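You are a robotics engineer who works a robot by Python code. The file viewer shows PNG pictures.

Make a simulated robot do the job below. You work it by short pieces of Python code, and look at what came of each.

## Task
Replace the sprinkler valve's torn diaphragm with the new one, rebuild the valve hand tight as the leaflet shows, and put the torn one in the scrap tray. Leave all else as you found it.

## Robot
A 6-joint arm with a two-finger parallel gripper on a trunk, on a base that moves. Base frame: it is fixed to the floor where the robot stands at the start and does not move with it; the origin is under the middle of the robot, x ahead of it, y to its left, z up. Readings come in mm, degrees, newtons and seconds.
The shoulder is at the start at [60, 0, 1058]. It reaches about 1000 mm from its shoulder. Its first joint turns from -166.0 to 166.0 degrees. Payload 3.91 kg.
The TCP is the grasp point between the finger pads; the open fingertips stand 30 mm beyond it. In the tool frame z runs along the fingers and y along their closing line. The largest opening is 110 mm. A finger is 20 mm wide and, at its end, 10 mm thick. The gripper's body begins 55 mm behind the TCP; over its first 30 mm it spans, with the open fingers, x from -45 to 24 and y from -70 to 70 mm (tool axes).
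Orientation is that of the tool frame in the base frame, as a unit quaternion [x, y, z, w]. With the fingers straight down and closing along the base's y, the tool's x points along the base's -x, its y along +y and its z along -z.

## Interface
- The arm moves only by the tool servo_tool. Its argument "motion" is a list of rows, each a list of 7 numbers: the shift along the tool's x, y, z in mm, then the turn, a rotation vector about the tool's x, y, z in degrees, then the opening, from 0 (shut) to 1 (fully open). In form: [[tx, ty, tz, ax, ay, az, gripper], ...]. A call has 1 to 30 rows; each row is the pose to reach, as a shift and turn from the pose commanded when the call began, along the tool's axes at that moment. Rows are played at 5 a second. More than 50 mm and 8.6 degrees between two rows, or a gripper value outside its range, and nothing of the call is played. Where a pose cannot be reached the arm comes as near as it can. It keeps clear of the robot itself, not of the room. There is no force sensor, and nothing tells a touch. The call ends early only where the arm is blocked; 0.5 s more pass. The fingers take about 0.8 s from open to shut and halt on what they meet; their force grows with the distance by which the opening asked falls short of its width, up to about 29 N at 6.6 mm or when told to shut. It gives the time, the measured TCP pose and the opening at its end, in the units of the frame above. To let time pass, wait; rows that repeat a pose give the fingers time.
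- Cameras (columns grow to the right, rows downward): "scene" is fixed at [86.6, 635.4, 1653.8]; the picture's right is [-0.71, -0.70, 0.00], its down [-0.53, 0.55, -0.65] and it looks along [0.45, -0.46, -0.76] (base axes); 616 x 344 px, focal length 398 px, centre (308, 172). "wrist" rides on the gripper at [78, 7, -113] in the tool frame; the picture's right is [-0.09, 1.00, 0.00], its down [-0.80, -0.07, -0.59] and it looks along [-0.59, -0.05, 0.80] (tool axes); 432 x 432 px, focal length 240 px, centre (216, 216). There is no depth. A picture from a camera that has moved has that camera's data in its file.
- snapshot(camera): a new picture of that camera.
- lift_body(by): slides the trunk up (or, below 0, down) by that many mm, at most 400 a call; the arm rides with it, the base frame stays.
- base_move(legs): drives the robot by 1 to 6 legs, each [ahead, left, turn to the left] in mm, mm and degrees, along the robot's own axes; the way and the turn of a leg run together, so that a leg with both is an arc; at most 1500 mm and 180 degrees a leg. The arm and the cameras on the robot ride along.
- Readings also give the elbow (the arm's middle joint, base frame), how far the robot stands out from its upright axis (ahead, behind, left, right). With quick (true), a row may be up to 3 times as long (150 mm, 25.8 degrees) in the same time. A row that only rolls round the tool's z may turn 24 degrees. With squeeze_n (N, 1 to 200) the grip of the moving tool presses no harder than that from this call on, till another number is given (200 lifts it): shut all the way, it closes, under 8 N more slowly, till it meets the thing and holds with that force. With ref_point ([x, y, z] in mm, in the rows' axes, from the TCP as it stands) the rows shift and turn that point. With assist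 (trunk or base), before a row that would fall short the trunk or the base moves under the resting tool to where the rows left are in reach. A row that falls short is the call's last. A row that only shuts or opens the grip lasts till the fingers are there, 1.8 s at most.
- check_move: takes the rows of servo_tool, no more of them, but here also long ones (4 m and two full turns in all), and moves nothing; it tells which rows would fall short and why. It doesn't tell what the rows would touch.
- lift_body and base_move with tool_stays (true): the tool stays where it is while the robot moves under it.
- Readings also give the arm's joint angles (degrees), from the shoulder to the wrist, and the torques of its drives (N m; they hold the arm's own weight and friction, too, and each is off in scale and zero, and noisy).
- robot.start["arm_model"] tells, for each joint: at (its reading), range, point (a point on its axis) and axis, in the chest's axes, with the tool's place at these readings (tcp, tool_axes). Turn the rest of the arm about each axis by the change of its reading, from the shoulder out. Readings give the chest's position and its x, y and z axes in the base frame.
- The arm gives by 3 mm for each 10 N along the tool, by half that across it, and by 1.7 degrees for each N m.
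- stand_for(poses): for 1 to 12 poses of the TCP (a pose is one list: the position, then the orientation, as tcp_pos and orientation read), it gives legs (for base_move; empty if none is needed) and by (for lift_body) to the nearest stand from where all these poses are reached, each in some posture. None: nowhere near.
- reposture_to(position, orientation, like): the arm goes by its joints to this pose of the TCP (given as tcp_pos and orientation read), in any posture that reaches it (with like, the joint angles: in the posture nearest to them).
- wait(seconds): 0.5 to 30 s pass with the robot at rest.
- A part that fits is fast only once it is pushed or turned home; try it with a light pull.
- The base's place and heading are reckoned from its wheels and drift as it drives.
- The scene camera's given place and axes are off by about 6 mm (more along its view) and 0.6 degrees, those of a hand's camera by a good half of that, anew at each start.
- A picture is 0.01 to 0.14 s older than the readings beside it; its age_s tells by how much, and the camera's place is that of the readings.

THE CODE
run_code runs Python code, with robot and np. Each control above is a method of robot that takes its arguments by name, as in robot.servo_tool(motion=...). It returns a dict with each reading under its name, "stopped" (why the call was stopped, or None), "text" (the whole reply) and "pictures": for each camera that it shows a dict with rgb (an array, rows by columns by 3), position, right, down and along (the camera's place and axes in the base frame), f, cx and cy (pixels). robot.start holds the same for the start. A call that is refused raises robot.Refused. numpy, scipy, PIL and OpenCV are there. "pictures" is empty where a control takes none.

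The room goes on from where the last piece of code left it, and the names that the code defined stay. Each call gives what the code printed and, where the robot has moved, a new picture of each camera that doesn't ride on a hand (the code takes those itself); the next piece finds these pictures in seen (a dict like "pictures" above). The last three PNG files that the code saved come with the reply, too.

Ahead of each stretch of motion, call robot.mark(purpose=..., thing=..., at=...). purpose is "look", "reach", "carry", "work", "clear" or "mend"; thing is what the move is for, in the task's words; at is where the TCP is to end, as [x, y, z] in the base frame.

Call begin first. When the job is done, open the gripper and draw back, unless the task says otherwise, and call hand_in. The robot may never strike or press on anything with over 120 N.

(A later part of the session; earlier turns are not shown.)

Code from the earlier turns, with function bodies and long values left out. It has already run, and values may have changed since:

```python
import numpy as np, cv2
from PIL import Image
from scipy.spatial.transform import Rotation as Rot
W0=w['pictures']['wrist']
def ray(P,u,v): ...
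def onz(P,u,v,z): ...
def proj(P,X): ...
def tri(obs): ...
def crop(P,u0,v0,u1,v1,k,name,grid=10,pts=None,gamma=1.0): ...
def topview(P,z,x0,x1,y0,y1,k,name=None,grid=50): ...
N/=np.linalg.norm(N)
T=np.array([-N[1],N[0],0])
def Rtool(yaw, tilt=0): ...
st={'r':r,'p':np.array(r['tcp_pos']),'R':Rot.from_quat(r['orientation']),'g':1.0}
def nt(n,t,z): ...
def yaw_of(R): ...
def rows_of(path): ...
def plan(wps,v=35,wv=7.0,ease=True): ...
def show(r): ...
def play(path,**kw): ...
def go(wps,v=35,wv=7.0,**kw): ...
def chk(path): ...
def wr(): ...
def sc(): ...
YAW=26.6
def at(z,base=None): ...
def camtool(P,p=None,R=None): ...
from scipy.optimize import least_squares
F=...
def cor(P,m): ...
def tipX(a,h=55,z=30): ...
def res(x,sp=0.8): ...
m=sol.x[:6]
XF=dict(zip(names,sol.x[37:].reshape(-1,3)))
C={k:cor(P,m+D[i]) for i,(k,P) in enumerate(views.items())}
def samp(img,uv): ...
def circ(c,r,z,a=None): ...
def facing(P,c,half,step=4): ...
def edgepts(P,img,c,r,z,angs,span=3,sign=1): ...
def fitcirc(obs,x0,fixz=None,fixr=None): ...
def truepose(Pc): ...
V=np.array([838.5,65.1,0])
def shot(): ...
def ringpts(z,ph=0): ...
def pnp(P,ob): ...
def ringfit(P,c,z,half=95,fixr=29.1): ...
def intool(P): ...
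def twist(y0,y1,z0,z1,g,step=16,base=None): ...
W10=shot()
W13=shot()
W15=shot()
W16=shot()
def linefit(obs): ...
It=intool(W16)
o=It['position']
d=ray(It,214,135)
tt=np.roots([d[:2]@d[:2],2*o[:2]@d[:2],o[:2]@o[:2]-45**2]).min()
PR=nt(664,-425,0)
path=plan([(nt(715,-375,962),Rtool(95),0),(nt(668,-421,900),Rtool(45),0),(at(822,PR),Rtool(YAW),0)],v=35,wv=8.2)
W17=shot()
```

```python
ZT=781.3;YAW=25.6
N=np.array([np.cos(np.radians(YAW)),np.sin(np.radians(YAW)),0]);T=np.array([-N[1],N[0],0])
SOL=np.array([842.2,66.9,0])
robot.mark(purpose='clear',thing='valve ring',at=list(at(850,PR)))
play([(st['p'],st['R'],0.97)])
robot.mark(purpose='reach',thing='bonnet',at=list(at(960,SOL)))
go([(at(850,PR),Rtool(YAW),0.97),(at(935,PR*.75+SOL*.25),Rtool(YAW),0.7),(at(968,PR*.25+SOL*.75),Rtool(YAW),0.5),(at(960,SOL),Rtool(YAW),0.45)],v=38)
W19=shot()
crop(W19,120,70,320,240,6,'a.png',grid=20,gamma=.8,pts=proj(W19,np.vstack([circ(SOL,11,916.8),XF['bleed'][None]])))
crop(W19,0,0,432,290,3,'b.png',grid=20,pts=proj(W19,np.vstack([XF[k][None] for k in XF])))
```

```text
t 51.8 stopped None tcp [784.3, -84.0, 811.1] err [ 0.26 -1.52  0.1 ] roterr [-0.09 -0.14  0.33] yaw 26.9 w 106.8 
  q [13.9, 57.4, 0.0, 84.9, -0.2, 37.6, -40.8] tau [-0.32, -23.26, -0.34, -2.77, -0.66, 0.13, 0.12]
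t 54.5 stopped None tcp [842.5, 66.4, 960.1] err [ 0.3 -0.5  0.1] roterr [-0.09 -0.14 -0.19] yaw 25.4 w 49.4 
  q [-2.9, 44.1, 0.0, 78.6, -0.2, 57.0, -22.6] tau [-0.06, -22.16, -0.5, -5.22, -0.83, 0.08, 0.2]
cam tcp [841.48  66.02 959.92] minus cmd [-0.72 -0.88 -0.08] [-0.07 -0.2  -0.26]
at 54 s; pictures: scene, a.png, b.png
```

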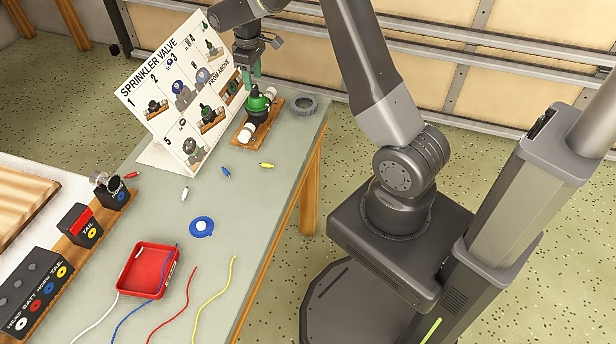

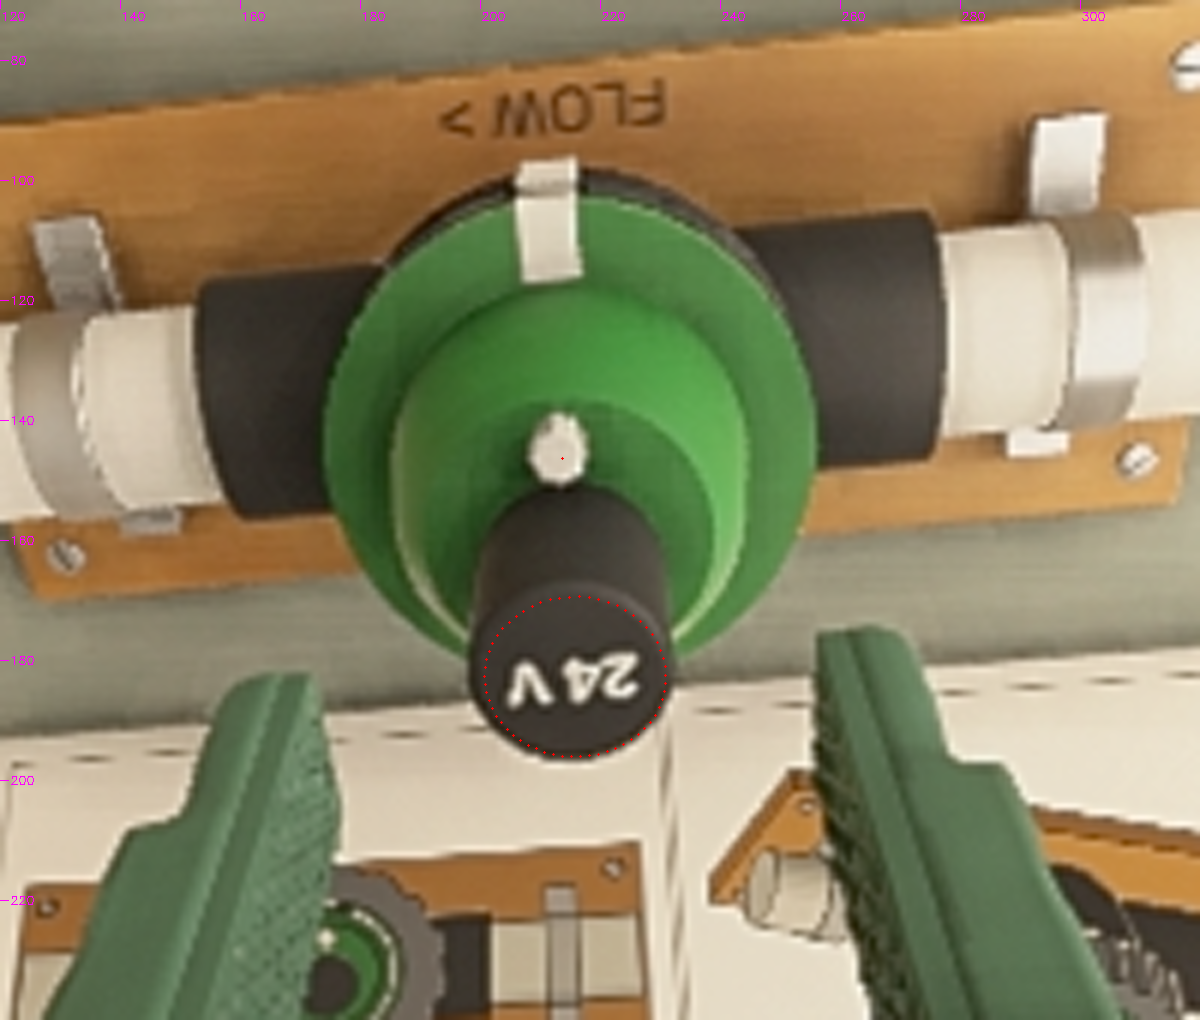

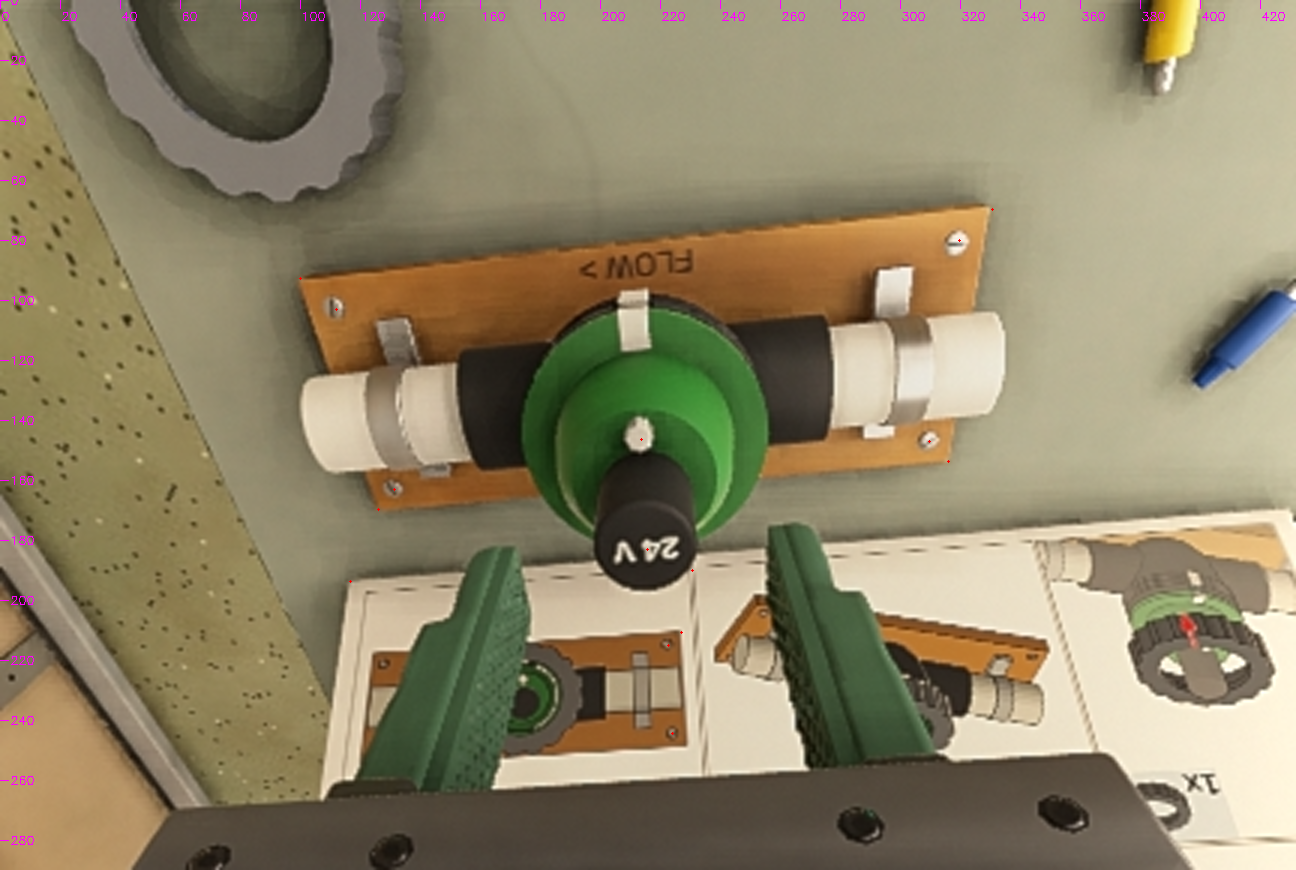

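```python
robot.mark(purpose='reach',thing='bonnet',at=list(at(921,SOL)))
path=plan([(at(921,SOL),Rtool(YAW),0.4)],v=14);path.append((at(921,SOL),Rtool(YAW),0))
play(path)
W20=shot()
robot.mark(purpose='carry',thing='bonnet',at=list(at(966,SOL)))
go([(at(928,SOL),Rtool(YAW),0),(at(966,SOL),Rtool(YAW),0)],v=11)
W21=shot()
a=crop(W20,130,90,300,270,4,'a.png',grid=20,gamma=.8);b=crop(W21,130,90,300,270,4,'a.png',grid=20,gamma=.8)
Image.fromarray(np.hstack([a,b])).save('a.png')
crop(sc(),215,50,345,160,8,'b.png')
```

```text
t 56.7 stopped None tcp [842.5, 66.0, 920.3] err [ 0.3 -0.9 -0.7] roterr [-0.25  0.06 -0.31] yaw 25.3 w 25.2 
  q [-2.8, 47.7, 0.0, 79.6, -0.2, 52.7, -22.7] tau [-0.17, -21.39, -0.03, -4.75, -0.78, 0.01, 0.17]
cam tcp [840.67  66.46 921.  ] minus cmd [-1.53 -0.44 -0.  ] [-0.11  0.04 -0.17]
t 58.2 stopped None tcp [842.5, 66.0, 966.1] err [ 0.3 -0.9  0.1] roterr [-0.27  0.17 -0.31] yaw 25.3 w 25.2 
  q [-2.9, 43.8, 0.0, 78.1, -0.2, 58.2, -22.6] tau [-0.04, -22.05, 0.03, -5.39, -0.89, 0.16, 0.13]
cam tcp [842.06  66.56 965.13] minus cmd [-0.14 -0.34 -0.87] [-0.1   0.1  -0.19]
at 58 s; pictures: scene, a.png, b.png
```

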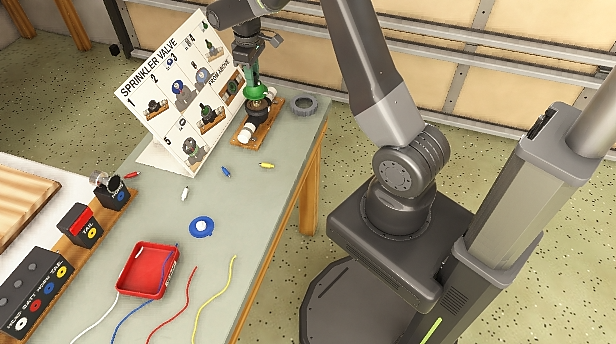

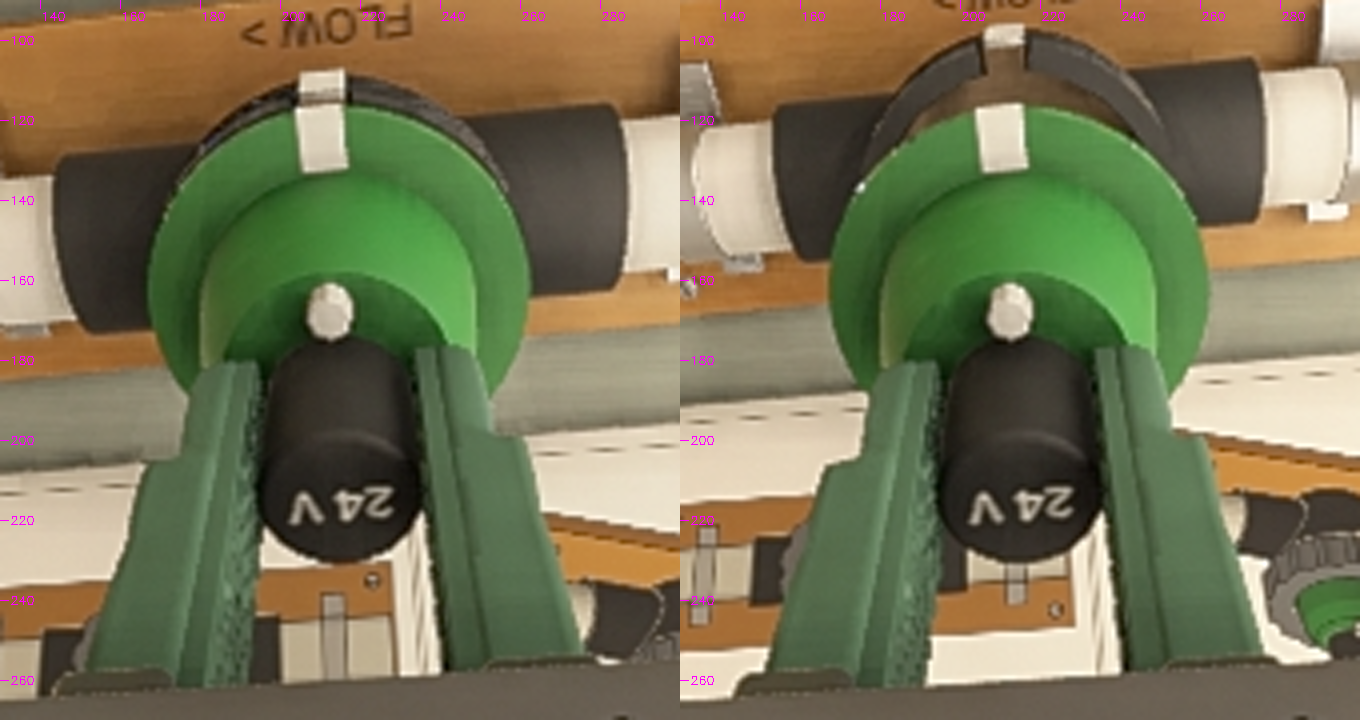

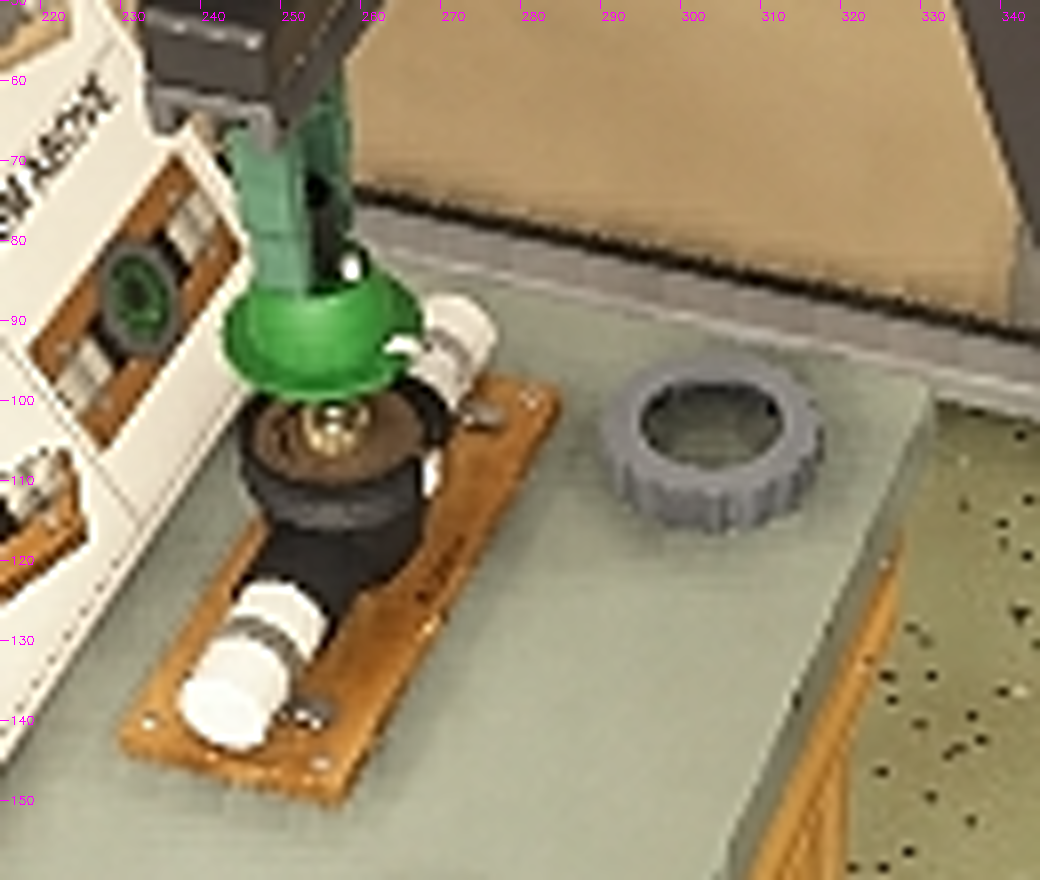

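```python
def green(P): 
    a=P['rgb'].astype(float);return a[...,1]-.5*(a[...,0]+a[...,2])
def cfit(P,img,x,angs,sign,fixz=None,fixr=None,span=3):
    x=np.array(x,float)
    for it in range(3):
        uv=edgepts(P,img,x[:2],x[2],x[3],angs,span=span if it==0 else 1.5,sign=sign)
        x,e=fitcirc([(P,uv)],x,fixz=fixz,fixr=fixr)
    return x,round(e,2),uv
fa=np.r_[YAW+180+np.arange(14,115,3),YAW+180-np.arange(14,115,3)]
o=[]
for P in (W19,W20):
    x,e,uv=cfit(P,green(P),[*V[:2],37,860],fa,-1,fixz=860);print(x,e);o.append((P,uv))
x,e,uv=cfit(W16,green(W16),[*V[:2],37,860],facing(W16,V,60),-1,fixz=860);print(x,e);o.append((W16,uv))
print(fitcirc(o,x))
a=topview(W21,856,V[0]-50,V[0]+10,V[1]-50,V[1]+50,12,grid=0)
for rr in (30,32,34,36,38): cv2.circle(a,(600,120),int(rr*12),(255,0,0),1)
Image.fromarray((255*(a/255)**.7).astype(np.uint8)).save('a.png')
```

```text
[837.39  64.2   37.05 860.  ] 0.15
[837.    64.87  36.89 860.  ] 0.17
[839.47  66.07  37.1  860.  ] 0.12
(array([838.22,  65.04,  37.47, 857.46]), np.float64(0.5262553224271787))
at 58 s; pictures: a.png
```

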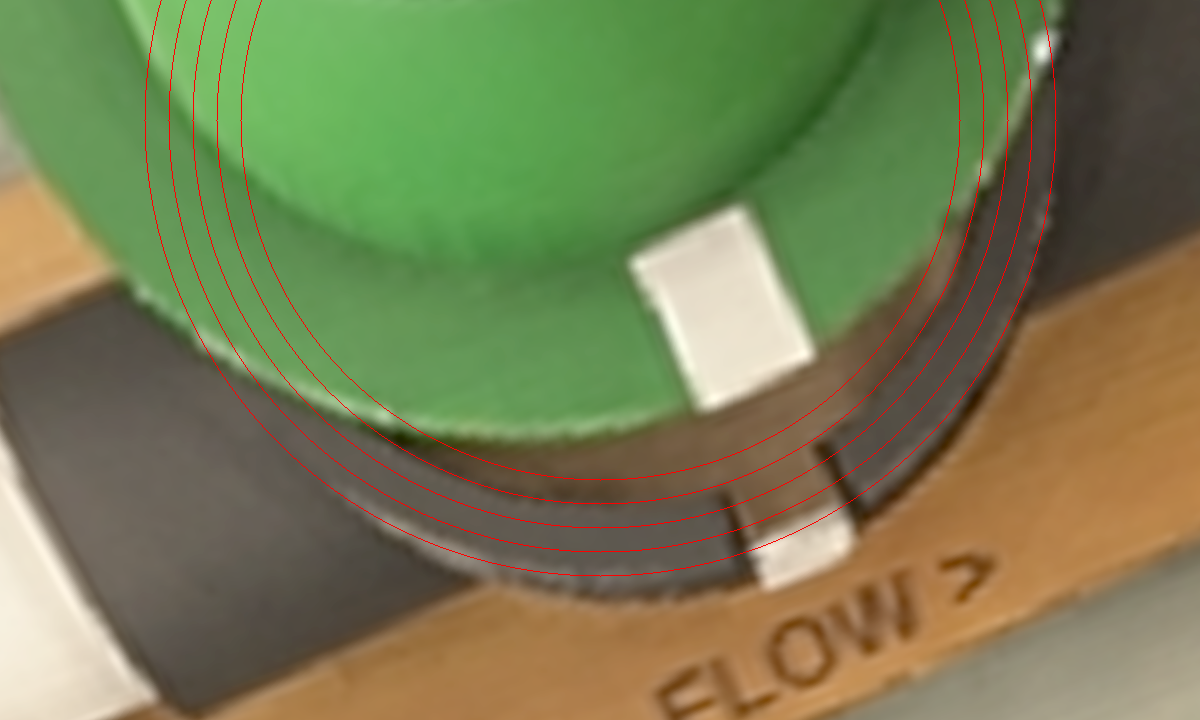

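```python
def NT(p): return np.array([p@N,p@T])
print('yellow',NT(onz(W19,388,30,ZT+5)),NT(onz(W19,390,0,ZT+5)),'blue',NT(onz(W19,399,128,ZT+5)),'ring',NT(PR),'valve',NT(V))
PB=nt(674,-298,0)
robot.mark(purpose='carry',thing='bonnet',at=list(at(852,PB)))
go([(at(966,SOL*.55+PB*.45),Rtool(YAW),0),(at(925,SOL*.05+PB*.95),Rtool(YAW),0),(at(862,PB),Rtool(YAW),0)],v=30)
W22=shot()
go([(at(851,PB),Rtool(YAW),0)],v=4)
W23=shot()
a=crop(W22,130,70,300,270,4,'a.png',grid=20,gamma=.8);b=crop(W23,130,70,300,270,4,'a.png',grid=20,gamma=.8)
Image.fromarray(np.hstack([a,b])).save('a.png')
crop(sc(),215,50,345,160,8,'b.png')
```

```text
yellow [ 712.48 -135.14] [ 690.94 -140.48] blue [806.65 -91.95] ring [ 671.43 -413.16] valve [ 784.32 -303.59]
t 60.4 stopped None tcp [736.8, 22.5, 860.3] err [ 0.2   0.02 -1.7 ] roterr [-0.14  0.09 -0.06] yaw 25.5 w 25.2 
  q [2.1, 46.3, 0.0, 99.0, -0.3, 34.7, -27.6] tau [0.0, -19.56, -0.12, -3.23, -0.65, 0.23, 0.12]
cam tcp [735.3   22.63 861.61] minus cmd [-1.3   0.16 -0.39] [-0.1   0.03 -0.2 ]
t 61.5 stopped None tcp [736.7, 21.3, 849.3] err [ 0.1  -1.18 -1.7 ] roterr [-0.27  0.17 -0.17] yaw 25.4 w 25.2 
  q [2.3, 47.8, 0.0, 99.0, -0.3, 33.2, -27.7] tau [-0.39, -20.08, -0.21, -2.64, -0.61, 0.11, 0.2]
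cam tcp [736.71  21.83 849.71] minus cmd [ 0.11 -0.65 -1.29] [-0.02  0.06 -0.33]
at 62 s; pictures: scene, a.png, b.png
```

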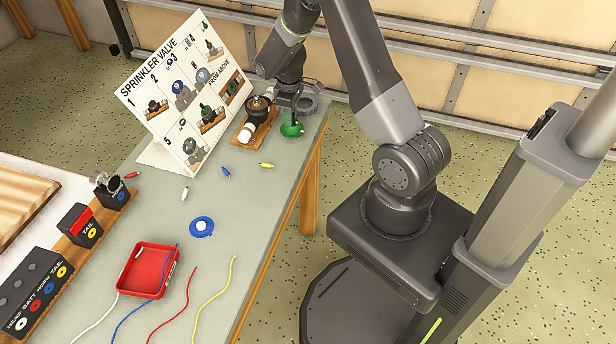

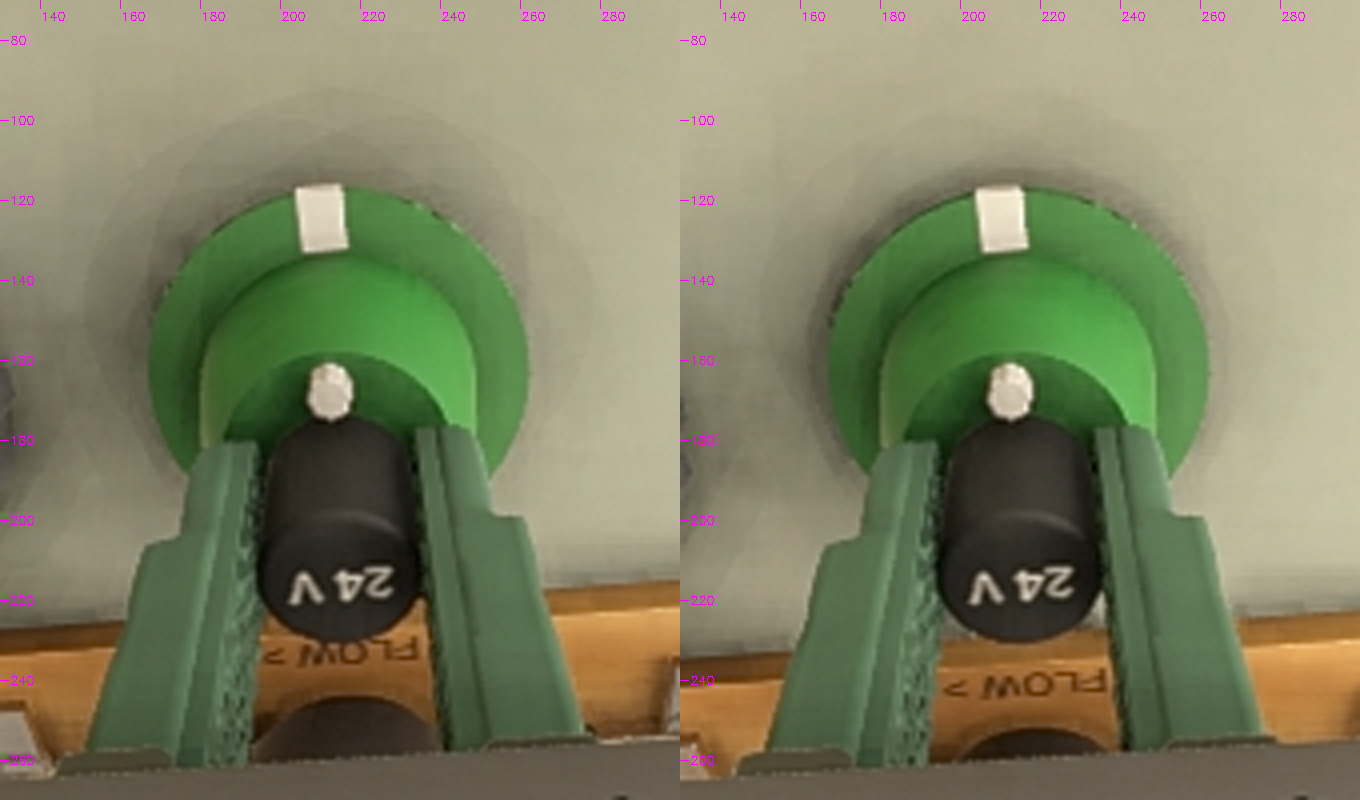

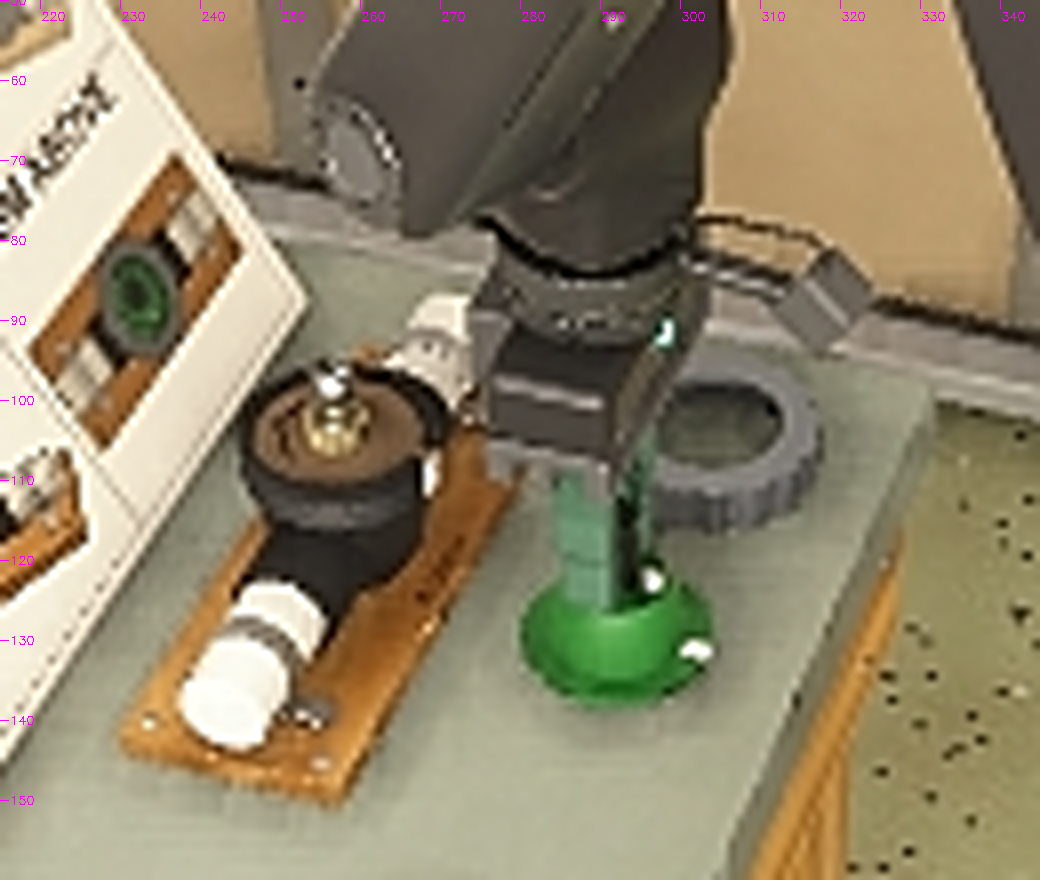

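```python
go([(at(847.3,PB),Rtool(YAW),0)],v=4)
W24=shot()
a=crop(W23,130,70,300,270,4,'a.png',grid=20,gamma=.8);b=crop(W24,130,70,300,270,4,'a.png',grid=20,gamma=.8)
Image.fromarray(np.hstack([a,b])).save('a.png')
for P in (W20,W22,W23,W24): print(cfit(intool(P),green(P),[-4,0,37.3,-62],180+np.r_[np.arange(14,115,3),-np.arange(14,115,3)],-1,fixr=37.3)[:2])
```

```text
t 62.0 stopped None tcp [738.1, 20.9, 848.5] err [ 1.5  -1.58  1.2 ] roterr [-0.11 -0.03 -0.17] yaw 25.4 w 25.2 
  q [2.3, 48.1, 0.0, 98.8, -0.2, 33.1, -27.7] tau [0.11, -19.34, -0.24, -2.72, -0.75, 0.1, 0.22]
cam tcp [737.37  21.08 848.24] minus cmd [ 0.77 -1.4   0.94] [-0.15 -0.01 -0.17]
(array([ -3.01,   0.16,  37.3 , -62.95]), np.float64(0.17))
(array([ -2.5 ,   0.09,  37.3 , -63.23]), np.float64(0.18))
(array([ -2.55,   0.07,  37.3 , -63.07]), np.float64(0.15))
(array([ -2.46,   0.07,  37.3 , -63.08]), np.float64(0.16))
at 62 s; pictures: scene, a.png
```

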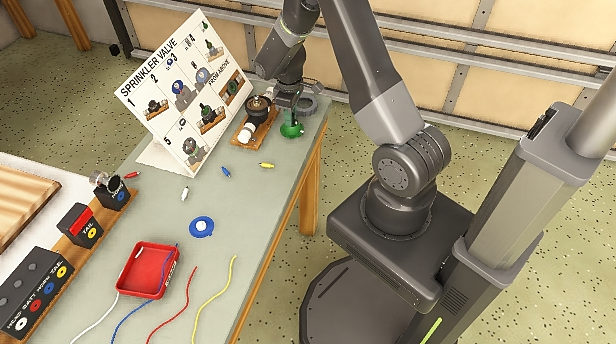

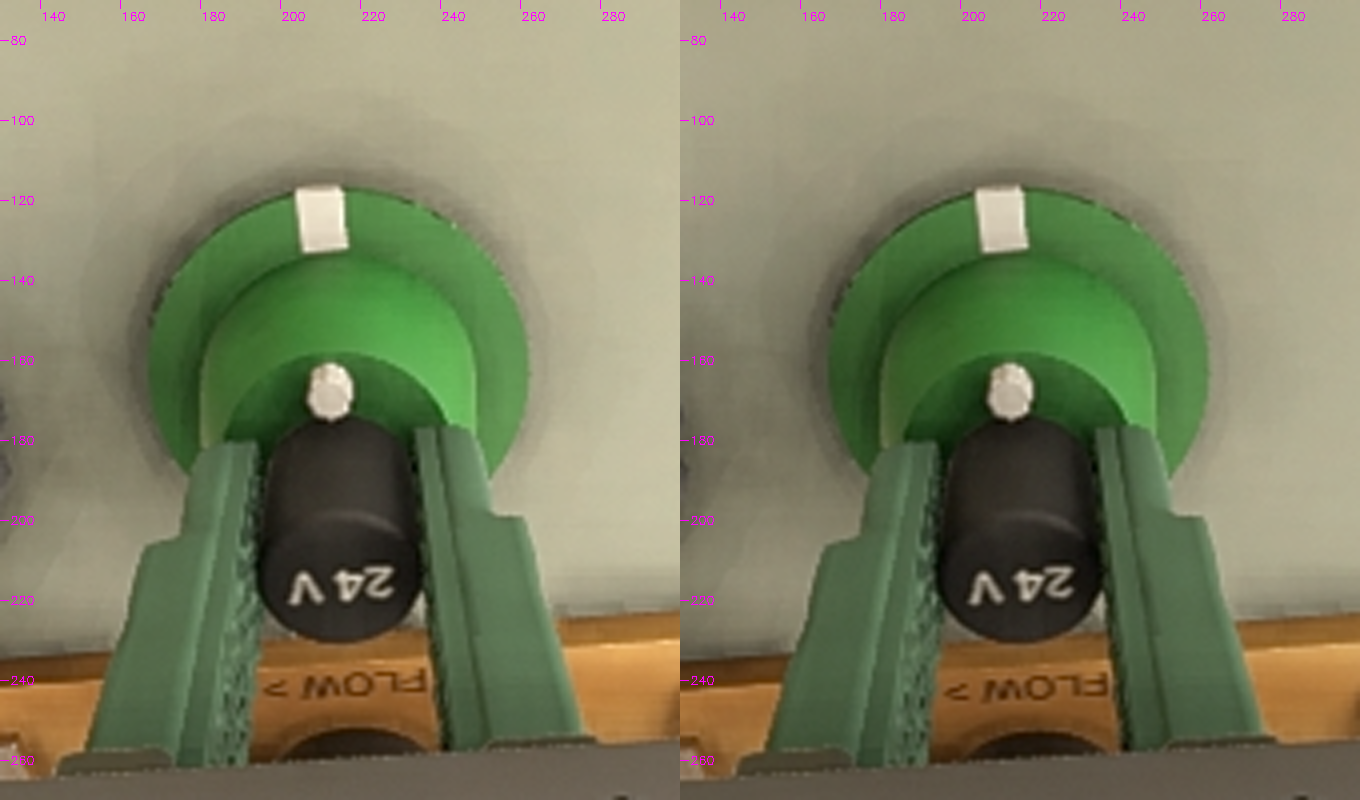

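```python
robot.mark(purpose='clear',thing='bonnet',at=list(at(890,PB)))
play([(st['p'],st['R'],0.38)])
robot.mark(purpose='reach',thing='spring',at=list(at(930)))
go([(at(885,PB),Rtool(YAW),0.38),(at(938,PB*.45+V*.55),Rtool(YAW),0.36)],v=30)
W25=shot()
go([(at(928),Rtool(YAW),0.34)],v=25)
W26=shot()
crop(W25,150,160,290,270,9,'a.png',grid=10,gamma=.75)
crop(W26,150,90,290,220,9,'b.png',grid=10,gamma=.75)
crop(W26,0,0,432,290,3,'c.png',grid=20,pts=proj(W26,np.vstack([XF[k][None] for k in XF])))
```

```text
t 63.1 stopped None tcp [737.4, 21.1, 845.9] err [ 0.8  -1.38 -1.4 ] roterr [-0.03  0.11 -0.17] yaw 25.4 w 41.9 
  q [2.3, 48.4, 0.0, 98.7, -0.2, 33.0, -27.7] tau [0.02, -20.45, -0.43, -1.78, -0.59, 0.07, 0.11]
t 64.7 stopped None tcp [792.6, 46.0, 938.4] err [-0.04  0.08  0.4 ] roterr [-0.16  0.2  -0.19] yaw 25.4 w 39.8 
  q [-0.9, 41.6, 0.0, 88.1, -0.2, 50.3, -24.6] tau [0.44, -20.17, -0.46, -4.09, -0.8, 0.1, 0.05]
cam tcp [792.14  45.91 937.63] minus cmd [-0.51 -0.01 -0.37] [-0.1   0.17 -0.23]
t 66.1 stopped None tcp [837.9, 64.6, 927.8] err [-0.6 -0.5 -0.2] roterr [-0.09 -0.14 -0.31] yaw 25.3 w 38.2 
  q [-2.7, 46.5, 0.0, 80.5, -0.2, 52.8, -22.7] tau [0.35, -22.1, 0.01, -4.58, -0.81, 0.01, 0.14]
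cam tcp [837.89  64.3  928.31] minus cmd [-0.61 -0.8   0.31] [-0.13 -0.06 -0.25]
at 66 s; pictures: scene, a.png, b.png, c.png
```

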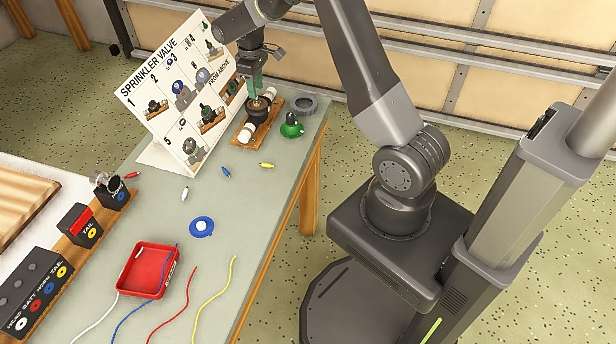

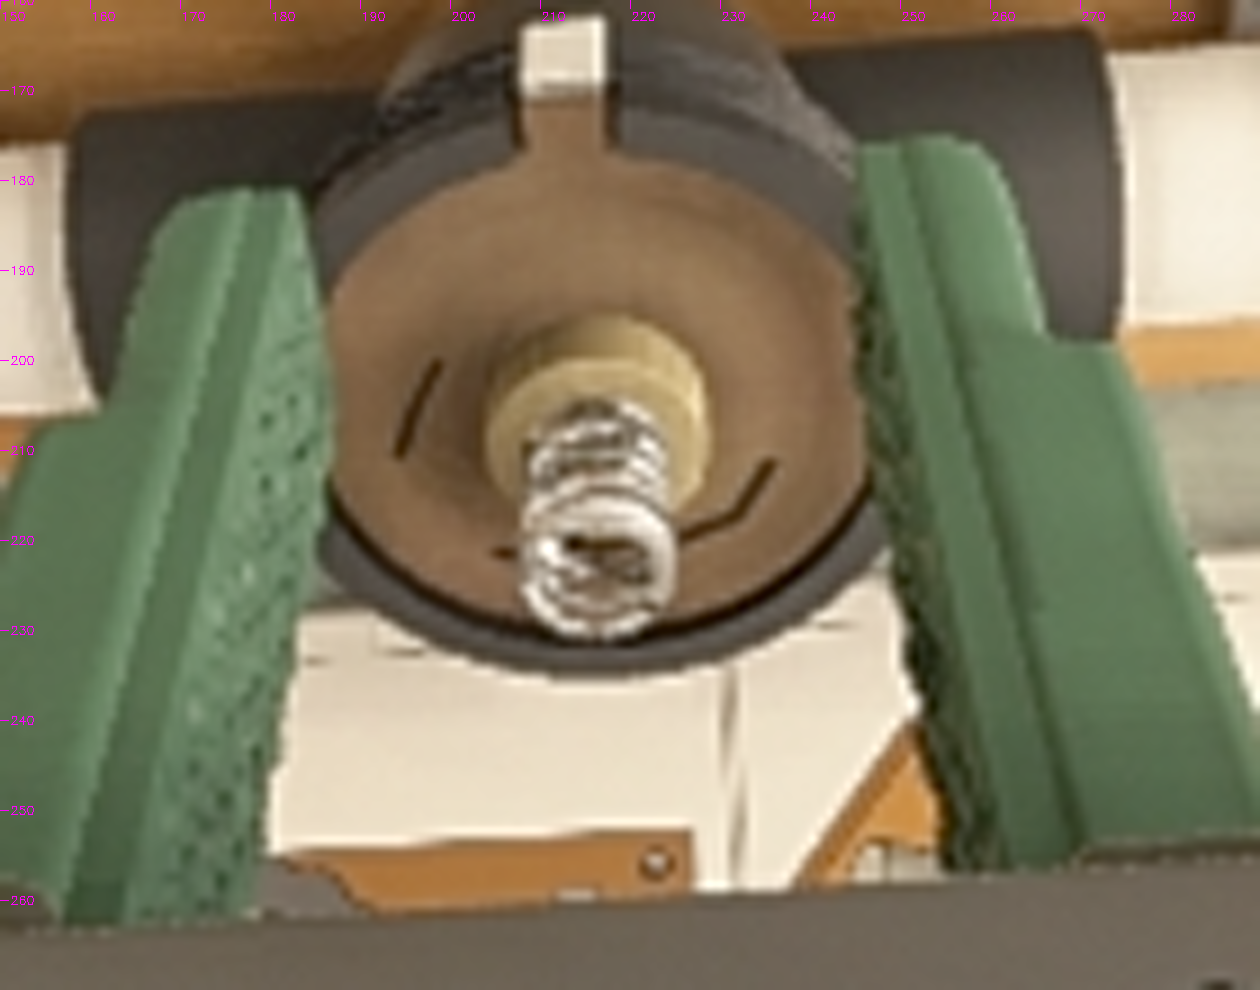

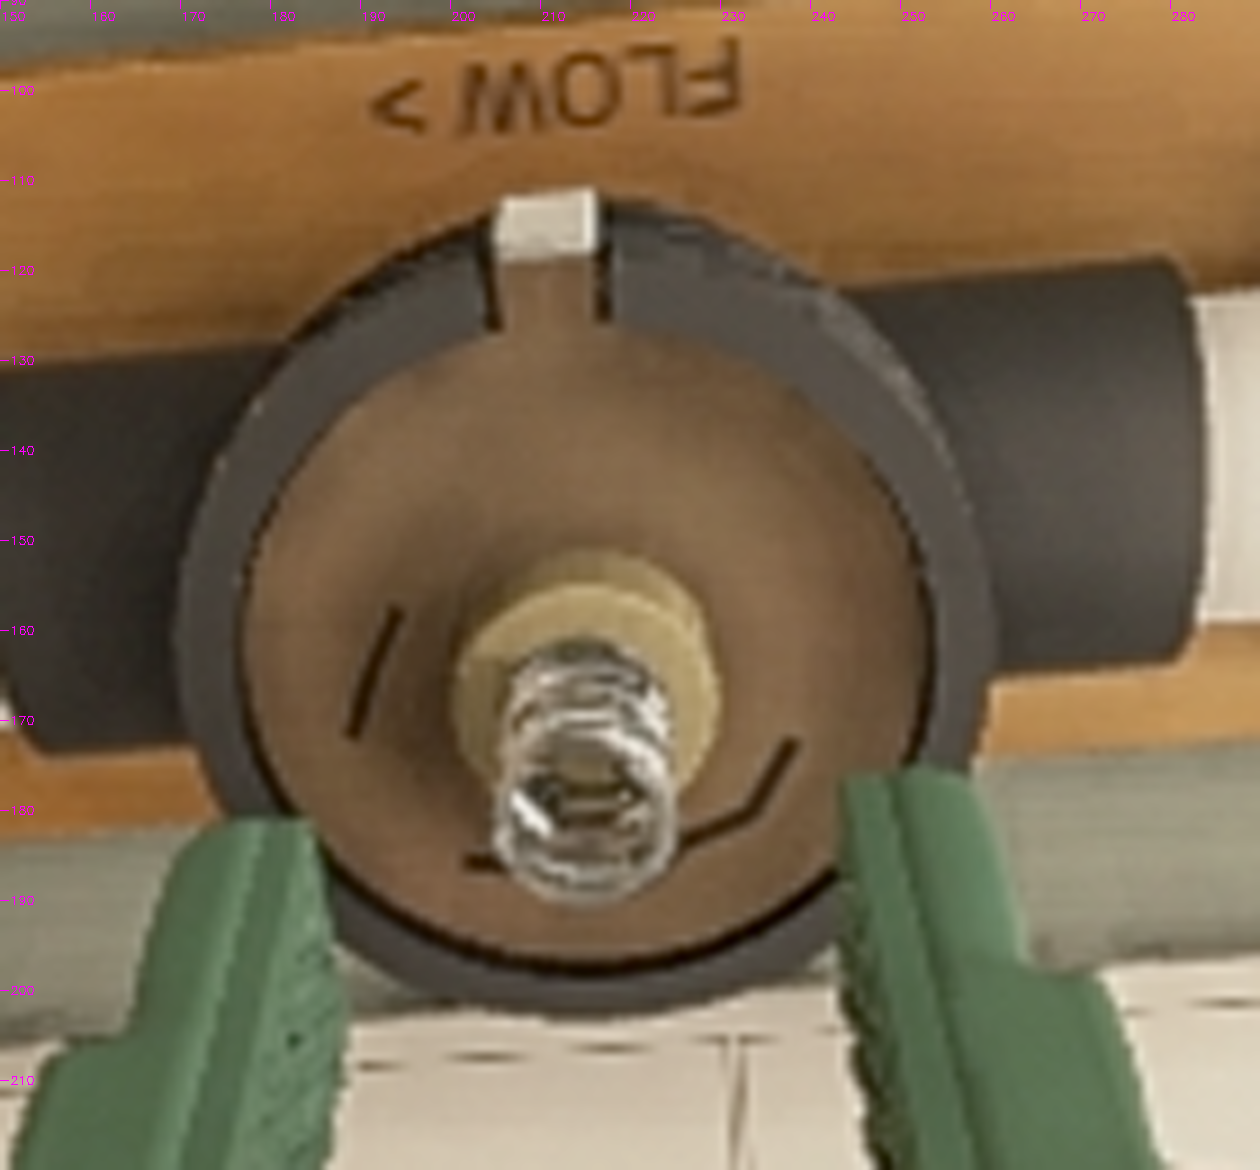

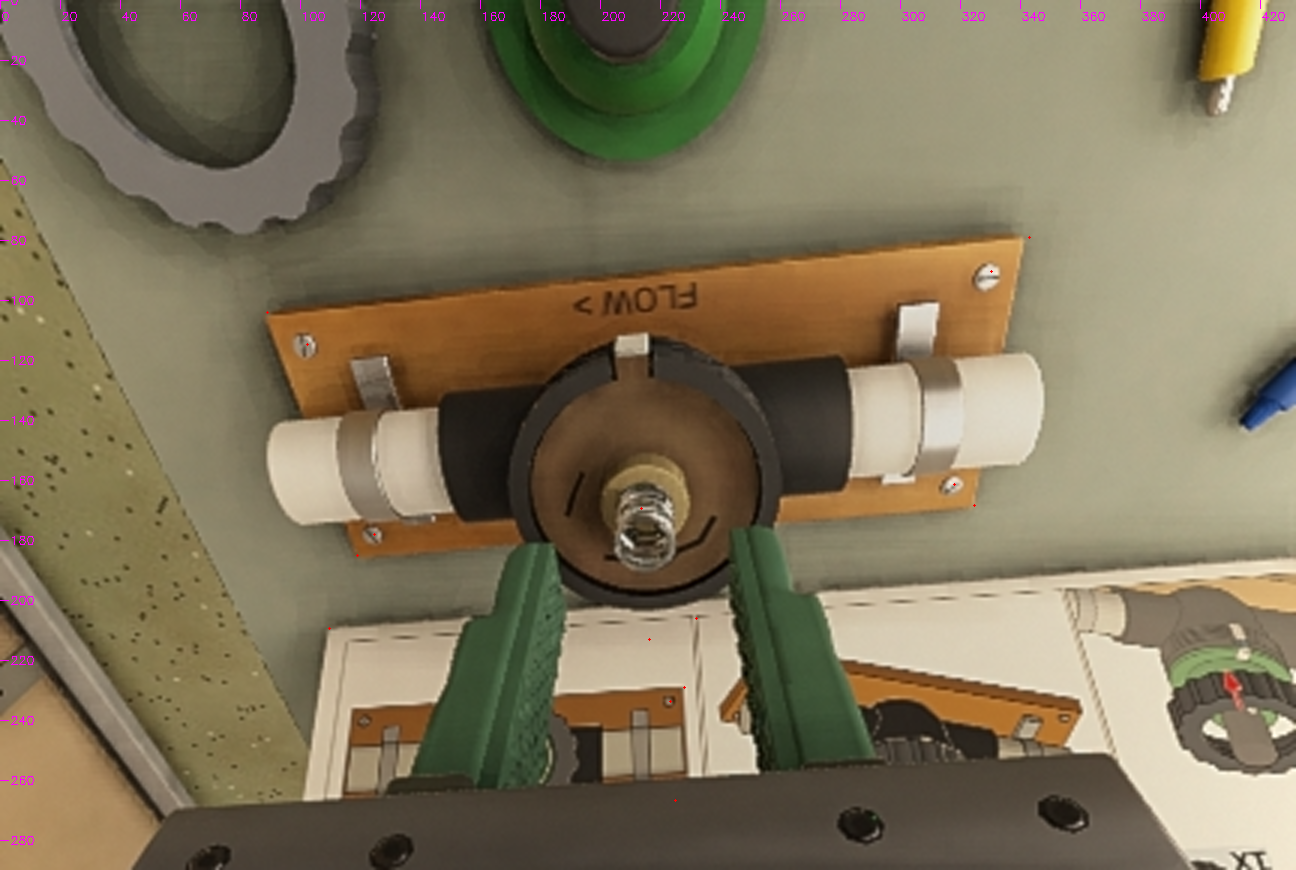

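```python
def screws(P,keys=('sBL','sFL','sFR','sBR')):
    hsv=cv2.cvtColor(P['rgb'],cv2.COLOR_RGB2HSV)[...,1].astype(float);ob={}
    for k in keys:
        uv=proj(P,XF[k]);dist=(XF[k]-P['position'])@P['along'];R_=5.8*P['f']/dist
        if not(8<uv[0]<424 and 8<uv[1]<255): continue
        for it in range(4):
            yy,xx=np.mgrid[0:432,0:432]+.5;mk=(xx-uv[0])**2+(yy-uv[1])**2<R_**2
            wt=np.clip((150-hsv)/80,0,1)*mk
            if wt.sum()<3: break
            uv=np.array([(wt*xx).sum(),(wt*yy).sum()])/wt.sum()
        fr=wt.sum()/mk.sum()
        if .15<fr<.7: ob[k]=uv
    return ob
for k in '345': print(k,{n:(np.round(uv-F[n][k],1).tolist() if k in F[n] else None) for n,uv in screws(C[k]).items()})
def refine(P,extra={},keys=('sBL','sFL','sFR','sBR')):
    ob=screws(P,keys);ob.update(extra)
    def mk(d):
        Q=dict(P);Rr=Rot.from_rotvec(np.radians(d[3:]));Q['position']=P['tcp']+d[:3]+Rr.apply(P['position']-P['tcp'])
        for k in('right','down','along'):Q[k]=Rr.apply(P[k])
        return Q
    s=least_squares(lambda d:np.concatenate([(proj(mk(d),XF[k])-uv)/.35 for k,uv in ob.items()]+[d[:3]/.7,d[3:5]/.12,d[5:]/.8]),np.zeros(6),loss='soft_l1')
    Q=mk(s.x);Q['tcp'],Q['R']=truepose(Q);print('refined',list(ob),s.x,'tcp',Q['tcp'],'rms %.2f'%np.sqrt(np.mean(s.fun**2)));return Q
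Q25=refine(W25);Q26=refine(W26);Q19=refine(W19);Q20=refine(W20)
def zaxis(P,u,v,c=V):
    d=ray(P,u,v);t=((c-P['position'])[:2]@d[:2])/(d[:2]@d[:2]);return P['position']+t*d
print('spring top',tri([(Q26,215,181.7),(Q25,216.4,222.9)]),zaxis(Q26,215,181.7),zaxis(Q25,216.4,222.9))
print('tear',tri([(Q26,194.1,157.6),(Q25,198.7,200.2)]),tri([(Q26,189.1,172),(Q25,194.4,210.9)]),tri([(Q26,238.3,172.2),(Q25,235.9,211.1)]))
def lum(P): return P['rgb'].astype(float).mean(-1)
def grn(P): return P['rgb'][...,1].astype(float)
def red(P): a=P['rgb'].astype(float);return a[...,0]-a[...,2]
o=[]
for P in (Q25,Q26):
    x,e,uv=cfit(P,grn(P),[*V[:2],11,862],facing(P,V,115,5),-1,fixz=862,span=1.5);print('hub',x,e);o.append((P,uv))
print(fitcirc(o,x))
o=[]
for P in (Q25,Q26):
    x,e,uv=cfit(P,lum(P),[*V[:2],32,854],np.r_[YAW+np.arange(-40,41,4)],1,fixz=854,fixr=32,span=1.5);uv2=edgepts(P,red(P),V,32,854,YAW+180+np.r_[15:50:4,-47:-14:4],2,-1);o.append((P,np.vstack([uv,uv2])))
    print('rim inner',fitcirc(o[-1:],x,fixz=854))
print(fitcirc(o,x))
```

```text
3 {'sBL': [0.3, 0.3], 'sFR': [0.1, 0.0], 'sBR': [-0.2, 0.1]}
4 {'sBL': [0.2, -1.1], 'sFL': [-0.4, 0.1], 'sFR': [-0.1, 0.2], 'sBR': [0.0, 0.1]}
5 {'sBL': [-0.4, 0.2], 'sFL': [-0.2, 0.2], 'sFR': [-0.1, 0.2], 'sBR': [0.0, 0.3]}
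refined ['sFL', 'sFR'] [-0.13  0.36  0.63  0.03  0.01  0.45] tcp [792.01  46.27 938.27] rms 0.46
refined ['sBL', 'sFL', 'sFR', 'sBR'] [-0.6   0.27  0.42  0.03  0.01  0.05] tcp [837.3   64.57 928.73] rms 1.58
refined ['sBL', 'sFL', 'sFR', 'sBR'] [-0.17  0.17  0.06  0.03  0.02  0.16] tcp [841.31  66.19 959.98] rms 0.79
refined ['sBL', 'sFL', 'sFR', 'sBR'] [ 0.3  -0.33  0.31 -0.02 -0.05  0.1 ] tcp [840.97  66.13 921.31] rms 1.28
spring top (array([844.21,  67.33, 871.15]), [array([ 0.3, -0. ]), array([-0.2,  0. ])]) [838.53  65.02 882.48] [838.4   65.35 878.94]
tear (array([840.91,  47.08, 847.55]), [array([ 0.3, -0. ]), array([-0.2,  0. ])]) (array([855.6 ,  47.13, 846.72]), [array([ 0.4, -0.1]), array([-0.3,  0.1])]) (array([841.36,  88.23, 844.92]), [array([0.2, 0. ]), array([-0.1, -0. ])])
hub [837.09  64.51  11.62 862.  ] 0.88
hub [838.12  64.87  11.93 862.  ] 0.26
(array([839.33,  65.32,  12.  , 858.98]), np.float64(0.6785148226306178))
rim inner (array([838.03,  64.97,  32.48, 854.  ]), np.float64(0.15119934282904354))
rim inner (array([839.22,  65.14,  32.53, 854.  ]), np.float64(0.1353468926035152))
(array([841.44,  66.11,  33.4 , 848.74]), np.float64(0.17650764531963234))
at 66 s; pictures: none, as the robot has not moved
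```

```python
SP=np.array([838.9,65.3,0])
robot.mark(purpose='reach',thing='spring',at=list(at(895,SP)))
go([(at(895,SP),Rtool(YAW),0.27)],v=12)
W27=shot()
play([(at(895,SP),Rtool(YAW),0)],squeeze_n=10)
W28=shot()
robot.mark(purpose='carry',thing='spring',at=list(at(920,SP)))
go([(at(920,SP),Rtool(YAW),0)],v=8)
W29=shot()
ims=[crop(P,170,115,260,240,5,'a.png',grid=10,gamma=.8) for P in (W27,W28,W29)]
Image.fromarray(np.hstack(ims)).save('a.png')
```

```text
t 67.8 stopped None tcp [839.5, 63.1, 893.7] err [ 0.6 -2.2 -1.3] roterr [-0.16  0.2  -0.31] yaw 25.3 w 34.2 
  q [-2.7, 50.0, 0.0, 80.8, -0.3, 49.2, -22.7] tau [-0.03, -23.02, -0.25, -4.51, -0.79, 0.23, 0.19]
cam tcp [838.39  64.37 895.08] minus cmd [-0.51 -0.93  0.08] [-0.24  0.08 -0.19]
t 69.6 stopped None tcp [840.1, 62.7, 894.3] err [ 1.2 -2.6 -0.7] roterr [-0.03  0.11 -0.19] yaw 25.4 w 15.2 
  q [-2.6, 50.0, 0.0, 80.7, 0.0, 49.4, -23.0] tau [-0.66, -22.2, 0.07, -4.67, -0.85, 0.25, 0.2]
cam tcp [837.52  64.18 895.53] minus cmd [-1.38 -1.12  0.53] [ 0.    0.14 -0.24]
t 71.0 stopped None tcp [839.5, 63.9, 921.4] err [ 0.6 -1.4  1.4] roterr [-0.16  0.2  -0.19] yaw 25.4 w 15.2 
  q [-2.6, 47.4, 0.0, 80.4, 0.0, 52.3, -23.0] tau [0.15, -22.03, -0.38, -4.89, -0.82, 0.22, 0.13]
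cam tcp [838.14  63.47 920.64] minus cmd [-0.76 -1.83  0.64] [ 0.01  0.13 -0.26]
at 71 s; pictures: scene, a.png
```

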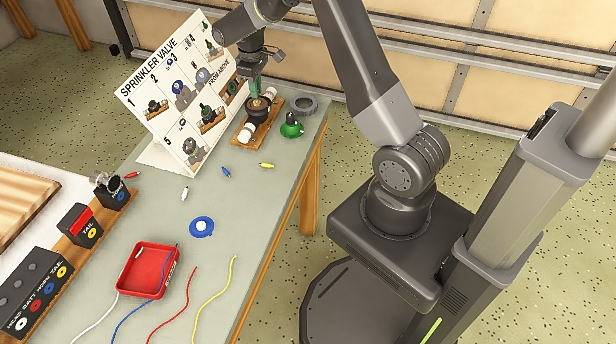

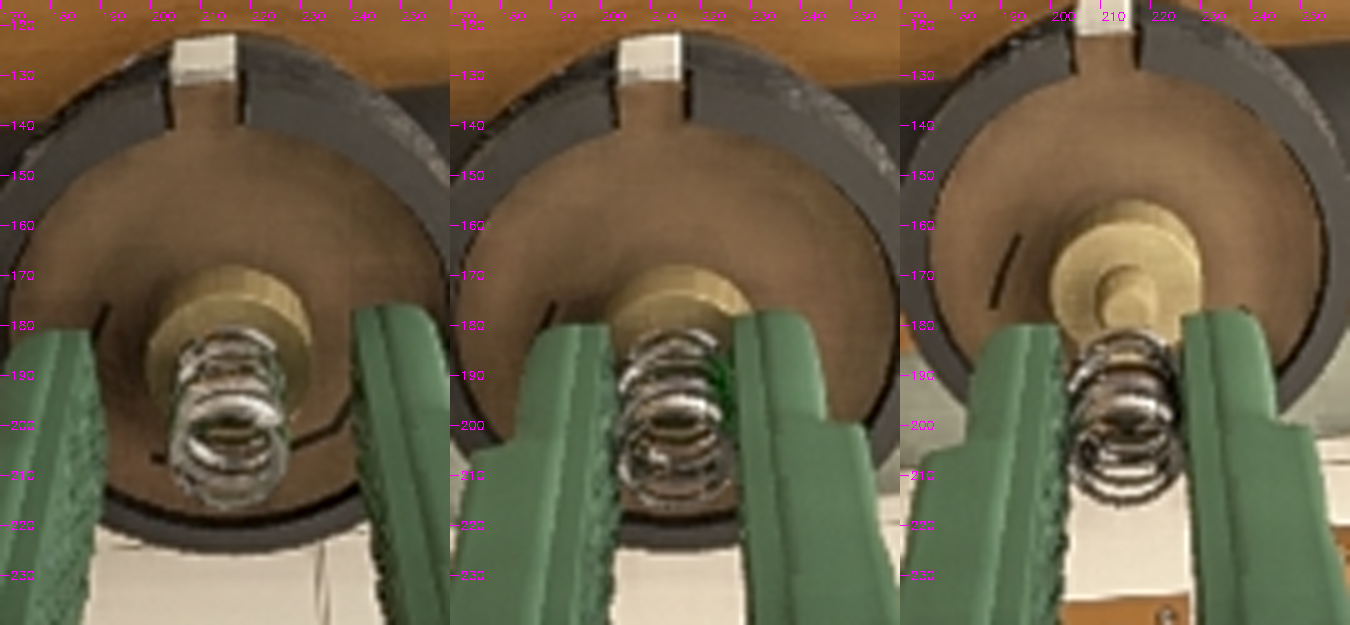

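```python
Q27=refine(W27);Q28=refine(W28);Q29=refine(W29)
def zfit(P,uv,c,z0,r0):
    s=least_squares(lambda x:np.linalg.norm(np.array([onz(P,*q,x[0])[:2] for q in uv])-c[:2],axis=1)-x[1],[z0,r0],loss='soft_l1',f_scale=.3);return s.x
for P,h in ((Q26,115),(Q27,100),(Q29,115)):
    x,e,uv=cfit(P,grn(P),[*V[:2],12,861],facing(P,V,h,5),-1,fixz=861,span=1.5);print('hub',x,e,zfit(P,uv,V,861,12))
    x,e,uv=cfit(P,lum(P),[*V[:2],32.5,854],np.r_[YAW+np.arange(-16,17,4)] if P is not Q26 else np.r_[YAW+np.arange(-40,41,4)],1,fixz=854,fixr=32.5,span=1.5);uv2=edgepts(P,red(P),V,32.5,854,YAW+180+np.r_[15:70:4,-67:-14:4],2,-1)
    if P is Q29: uv=uv2
    else: uv=np.vstack([uv,uv2])
    print('rim',fitcirc([(P,uv)],x,fixz=854),zfit(P,uv,V,854,32.5))
print('post top',zaxis(Q29,216,177),'hub base front',[ (z,NT(onz(Q29,215,155,z)-V)) for z in (850,852,854)])
PS=nt(674,-212,0)
robot.mark(purpose='carry',thing='spring',at=list(at(816,PS)))
go([(at(922,V*.6+PS*.4),Rtool(YAW),0),(at(885,V*.05+PS*.95),Rtool(YAW),0),(at(824,PS),Rtool(YAW),0)],v=30)
W30=shot()
crop(W30,100,70,340,270,5,'a.png',grid=20,gamma=.8)
```

```text
refined ['sFL', 'sFR'] [-0.7   0.04 -0.74  0.01  0.02  0.31] tcp [837.7   64.42 894.34] rms 0.50
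refined ['sFL', 'sFR'] [ 0.1   0.31 -0.6   0.02 -0.01  0.35] tcp [837.61  64.49 894.93] rms 0.37
refined ['sBL', 'sFL', 'sFR', 'sBR'] [-0.43  0.62  0.45  0.06 -0.    0.01] tcp [837.71  64.09 921.09] rms 2.35
hub [838.56  65.02  11.99 861.  ] 0.26 [861.08  12.  ]
rim (array([839.21,  65.24,  32.45, 854.  ]), np.float64(0.20952354931176323)) [855.52  32.18]
hub [837.22  65.46  12.09 861.  ] 0.25 [859.65  12.43]
rim (array([838.37,  65.39,  32.41, 854.  ]), np.float64(0.23727147978749913)) [853.99  32.41]
hub [838.99  65.1   11.96 861.  ] 0.33 [862.05  11.96]
rim (array([838.43,  64.76,  31.61, 854.  ]), np.float64(0.09147682051160418)) [854.44  31.85]
post top [838.41  65.33 867.61] hub base front [(850, array([-10.41,   0.4 ])), (852, array([-11.23,   0.48])), (854, array([-12.04,   0.56]))]
t 73.0 stopped None tcp [698.9, 98.2, 822.7] err [-0.54 -1.84 -1.3 ] roterr [-0.16  0.2  -0.19] yaw 25.4 w 15.2 
  q [-8.4, 49.1, 0.0, 106.5, 0.0, 24.5, -17.1] tau [-0.36, -19.71, -0.31, -0.9, -0.46, 0.11, 0.25]
cam tcp [699.18  98.56 823.1 ] minus cmd [-0.26 -1.47 -0.9 ] [ 0.02  0.17 -0.29]
at 73 s; pictures: scene, a.png
```

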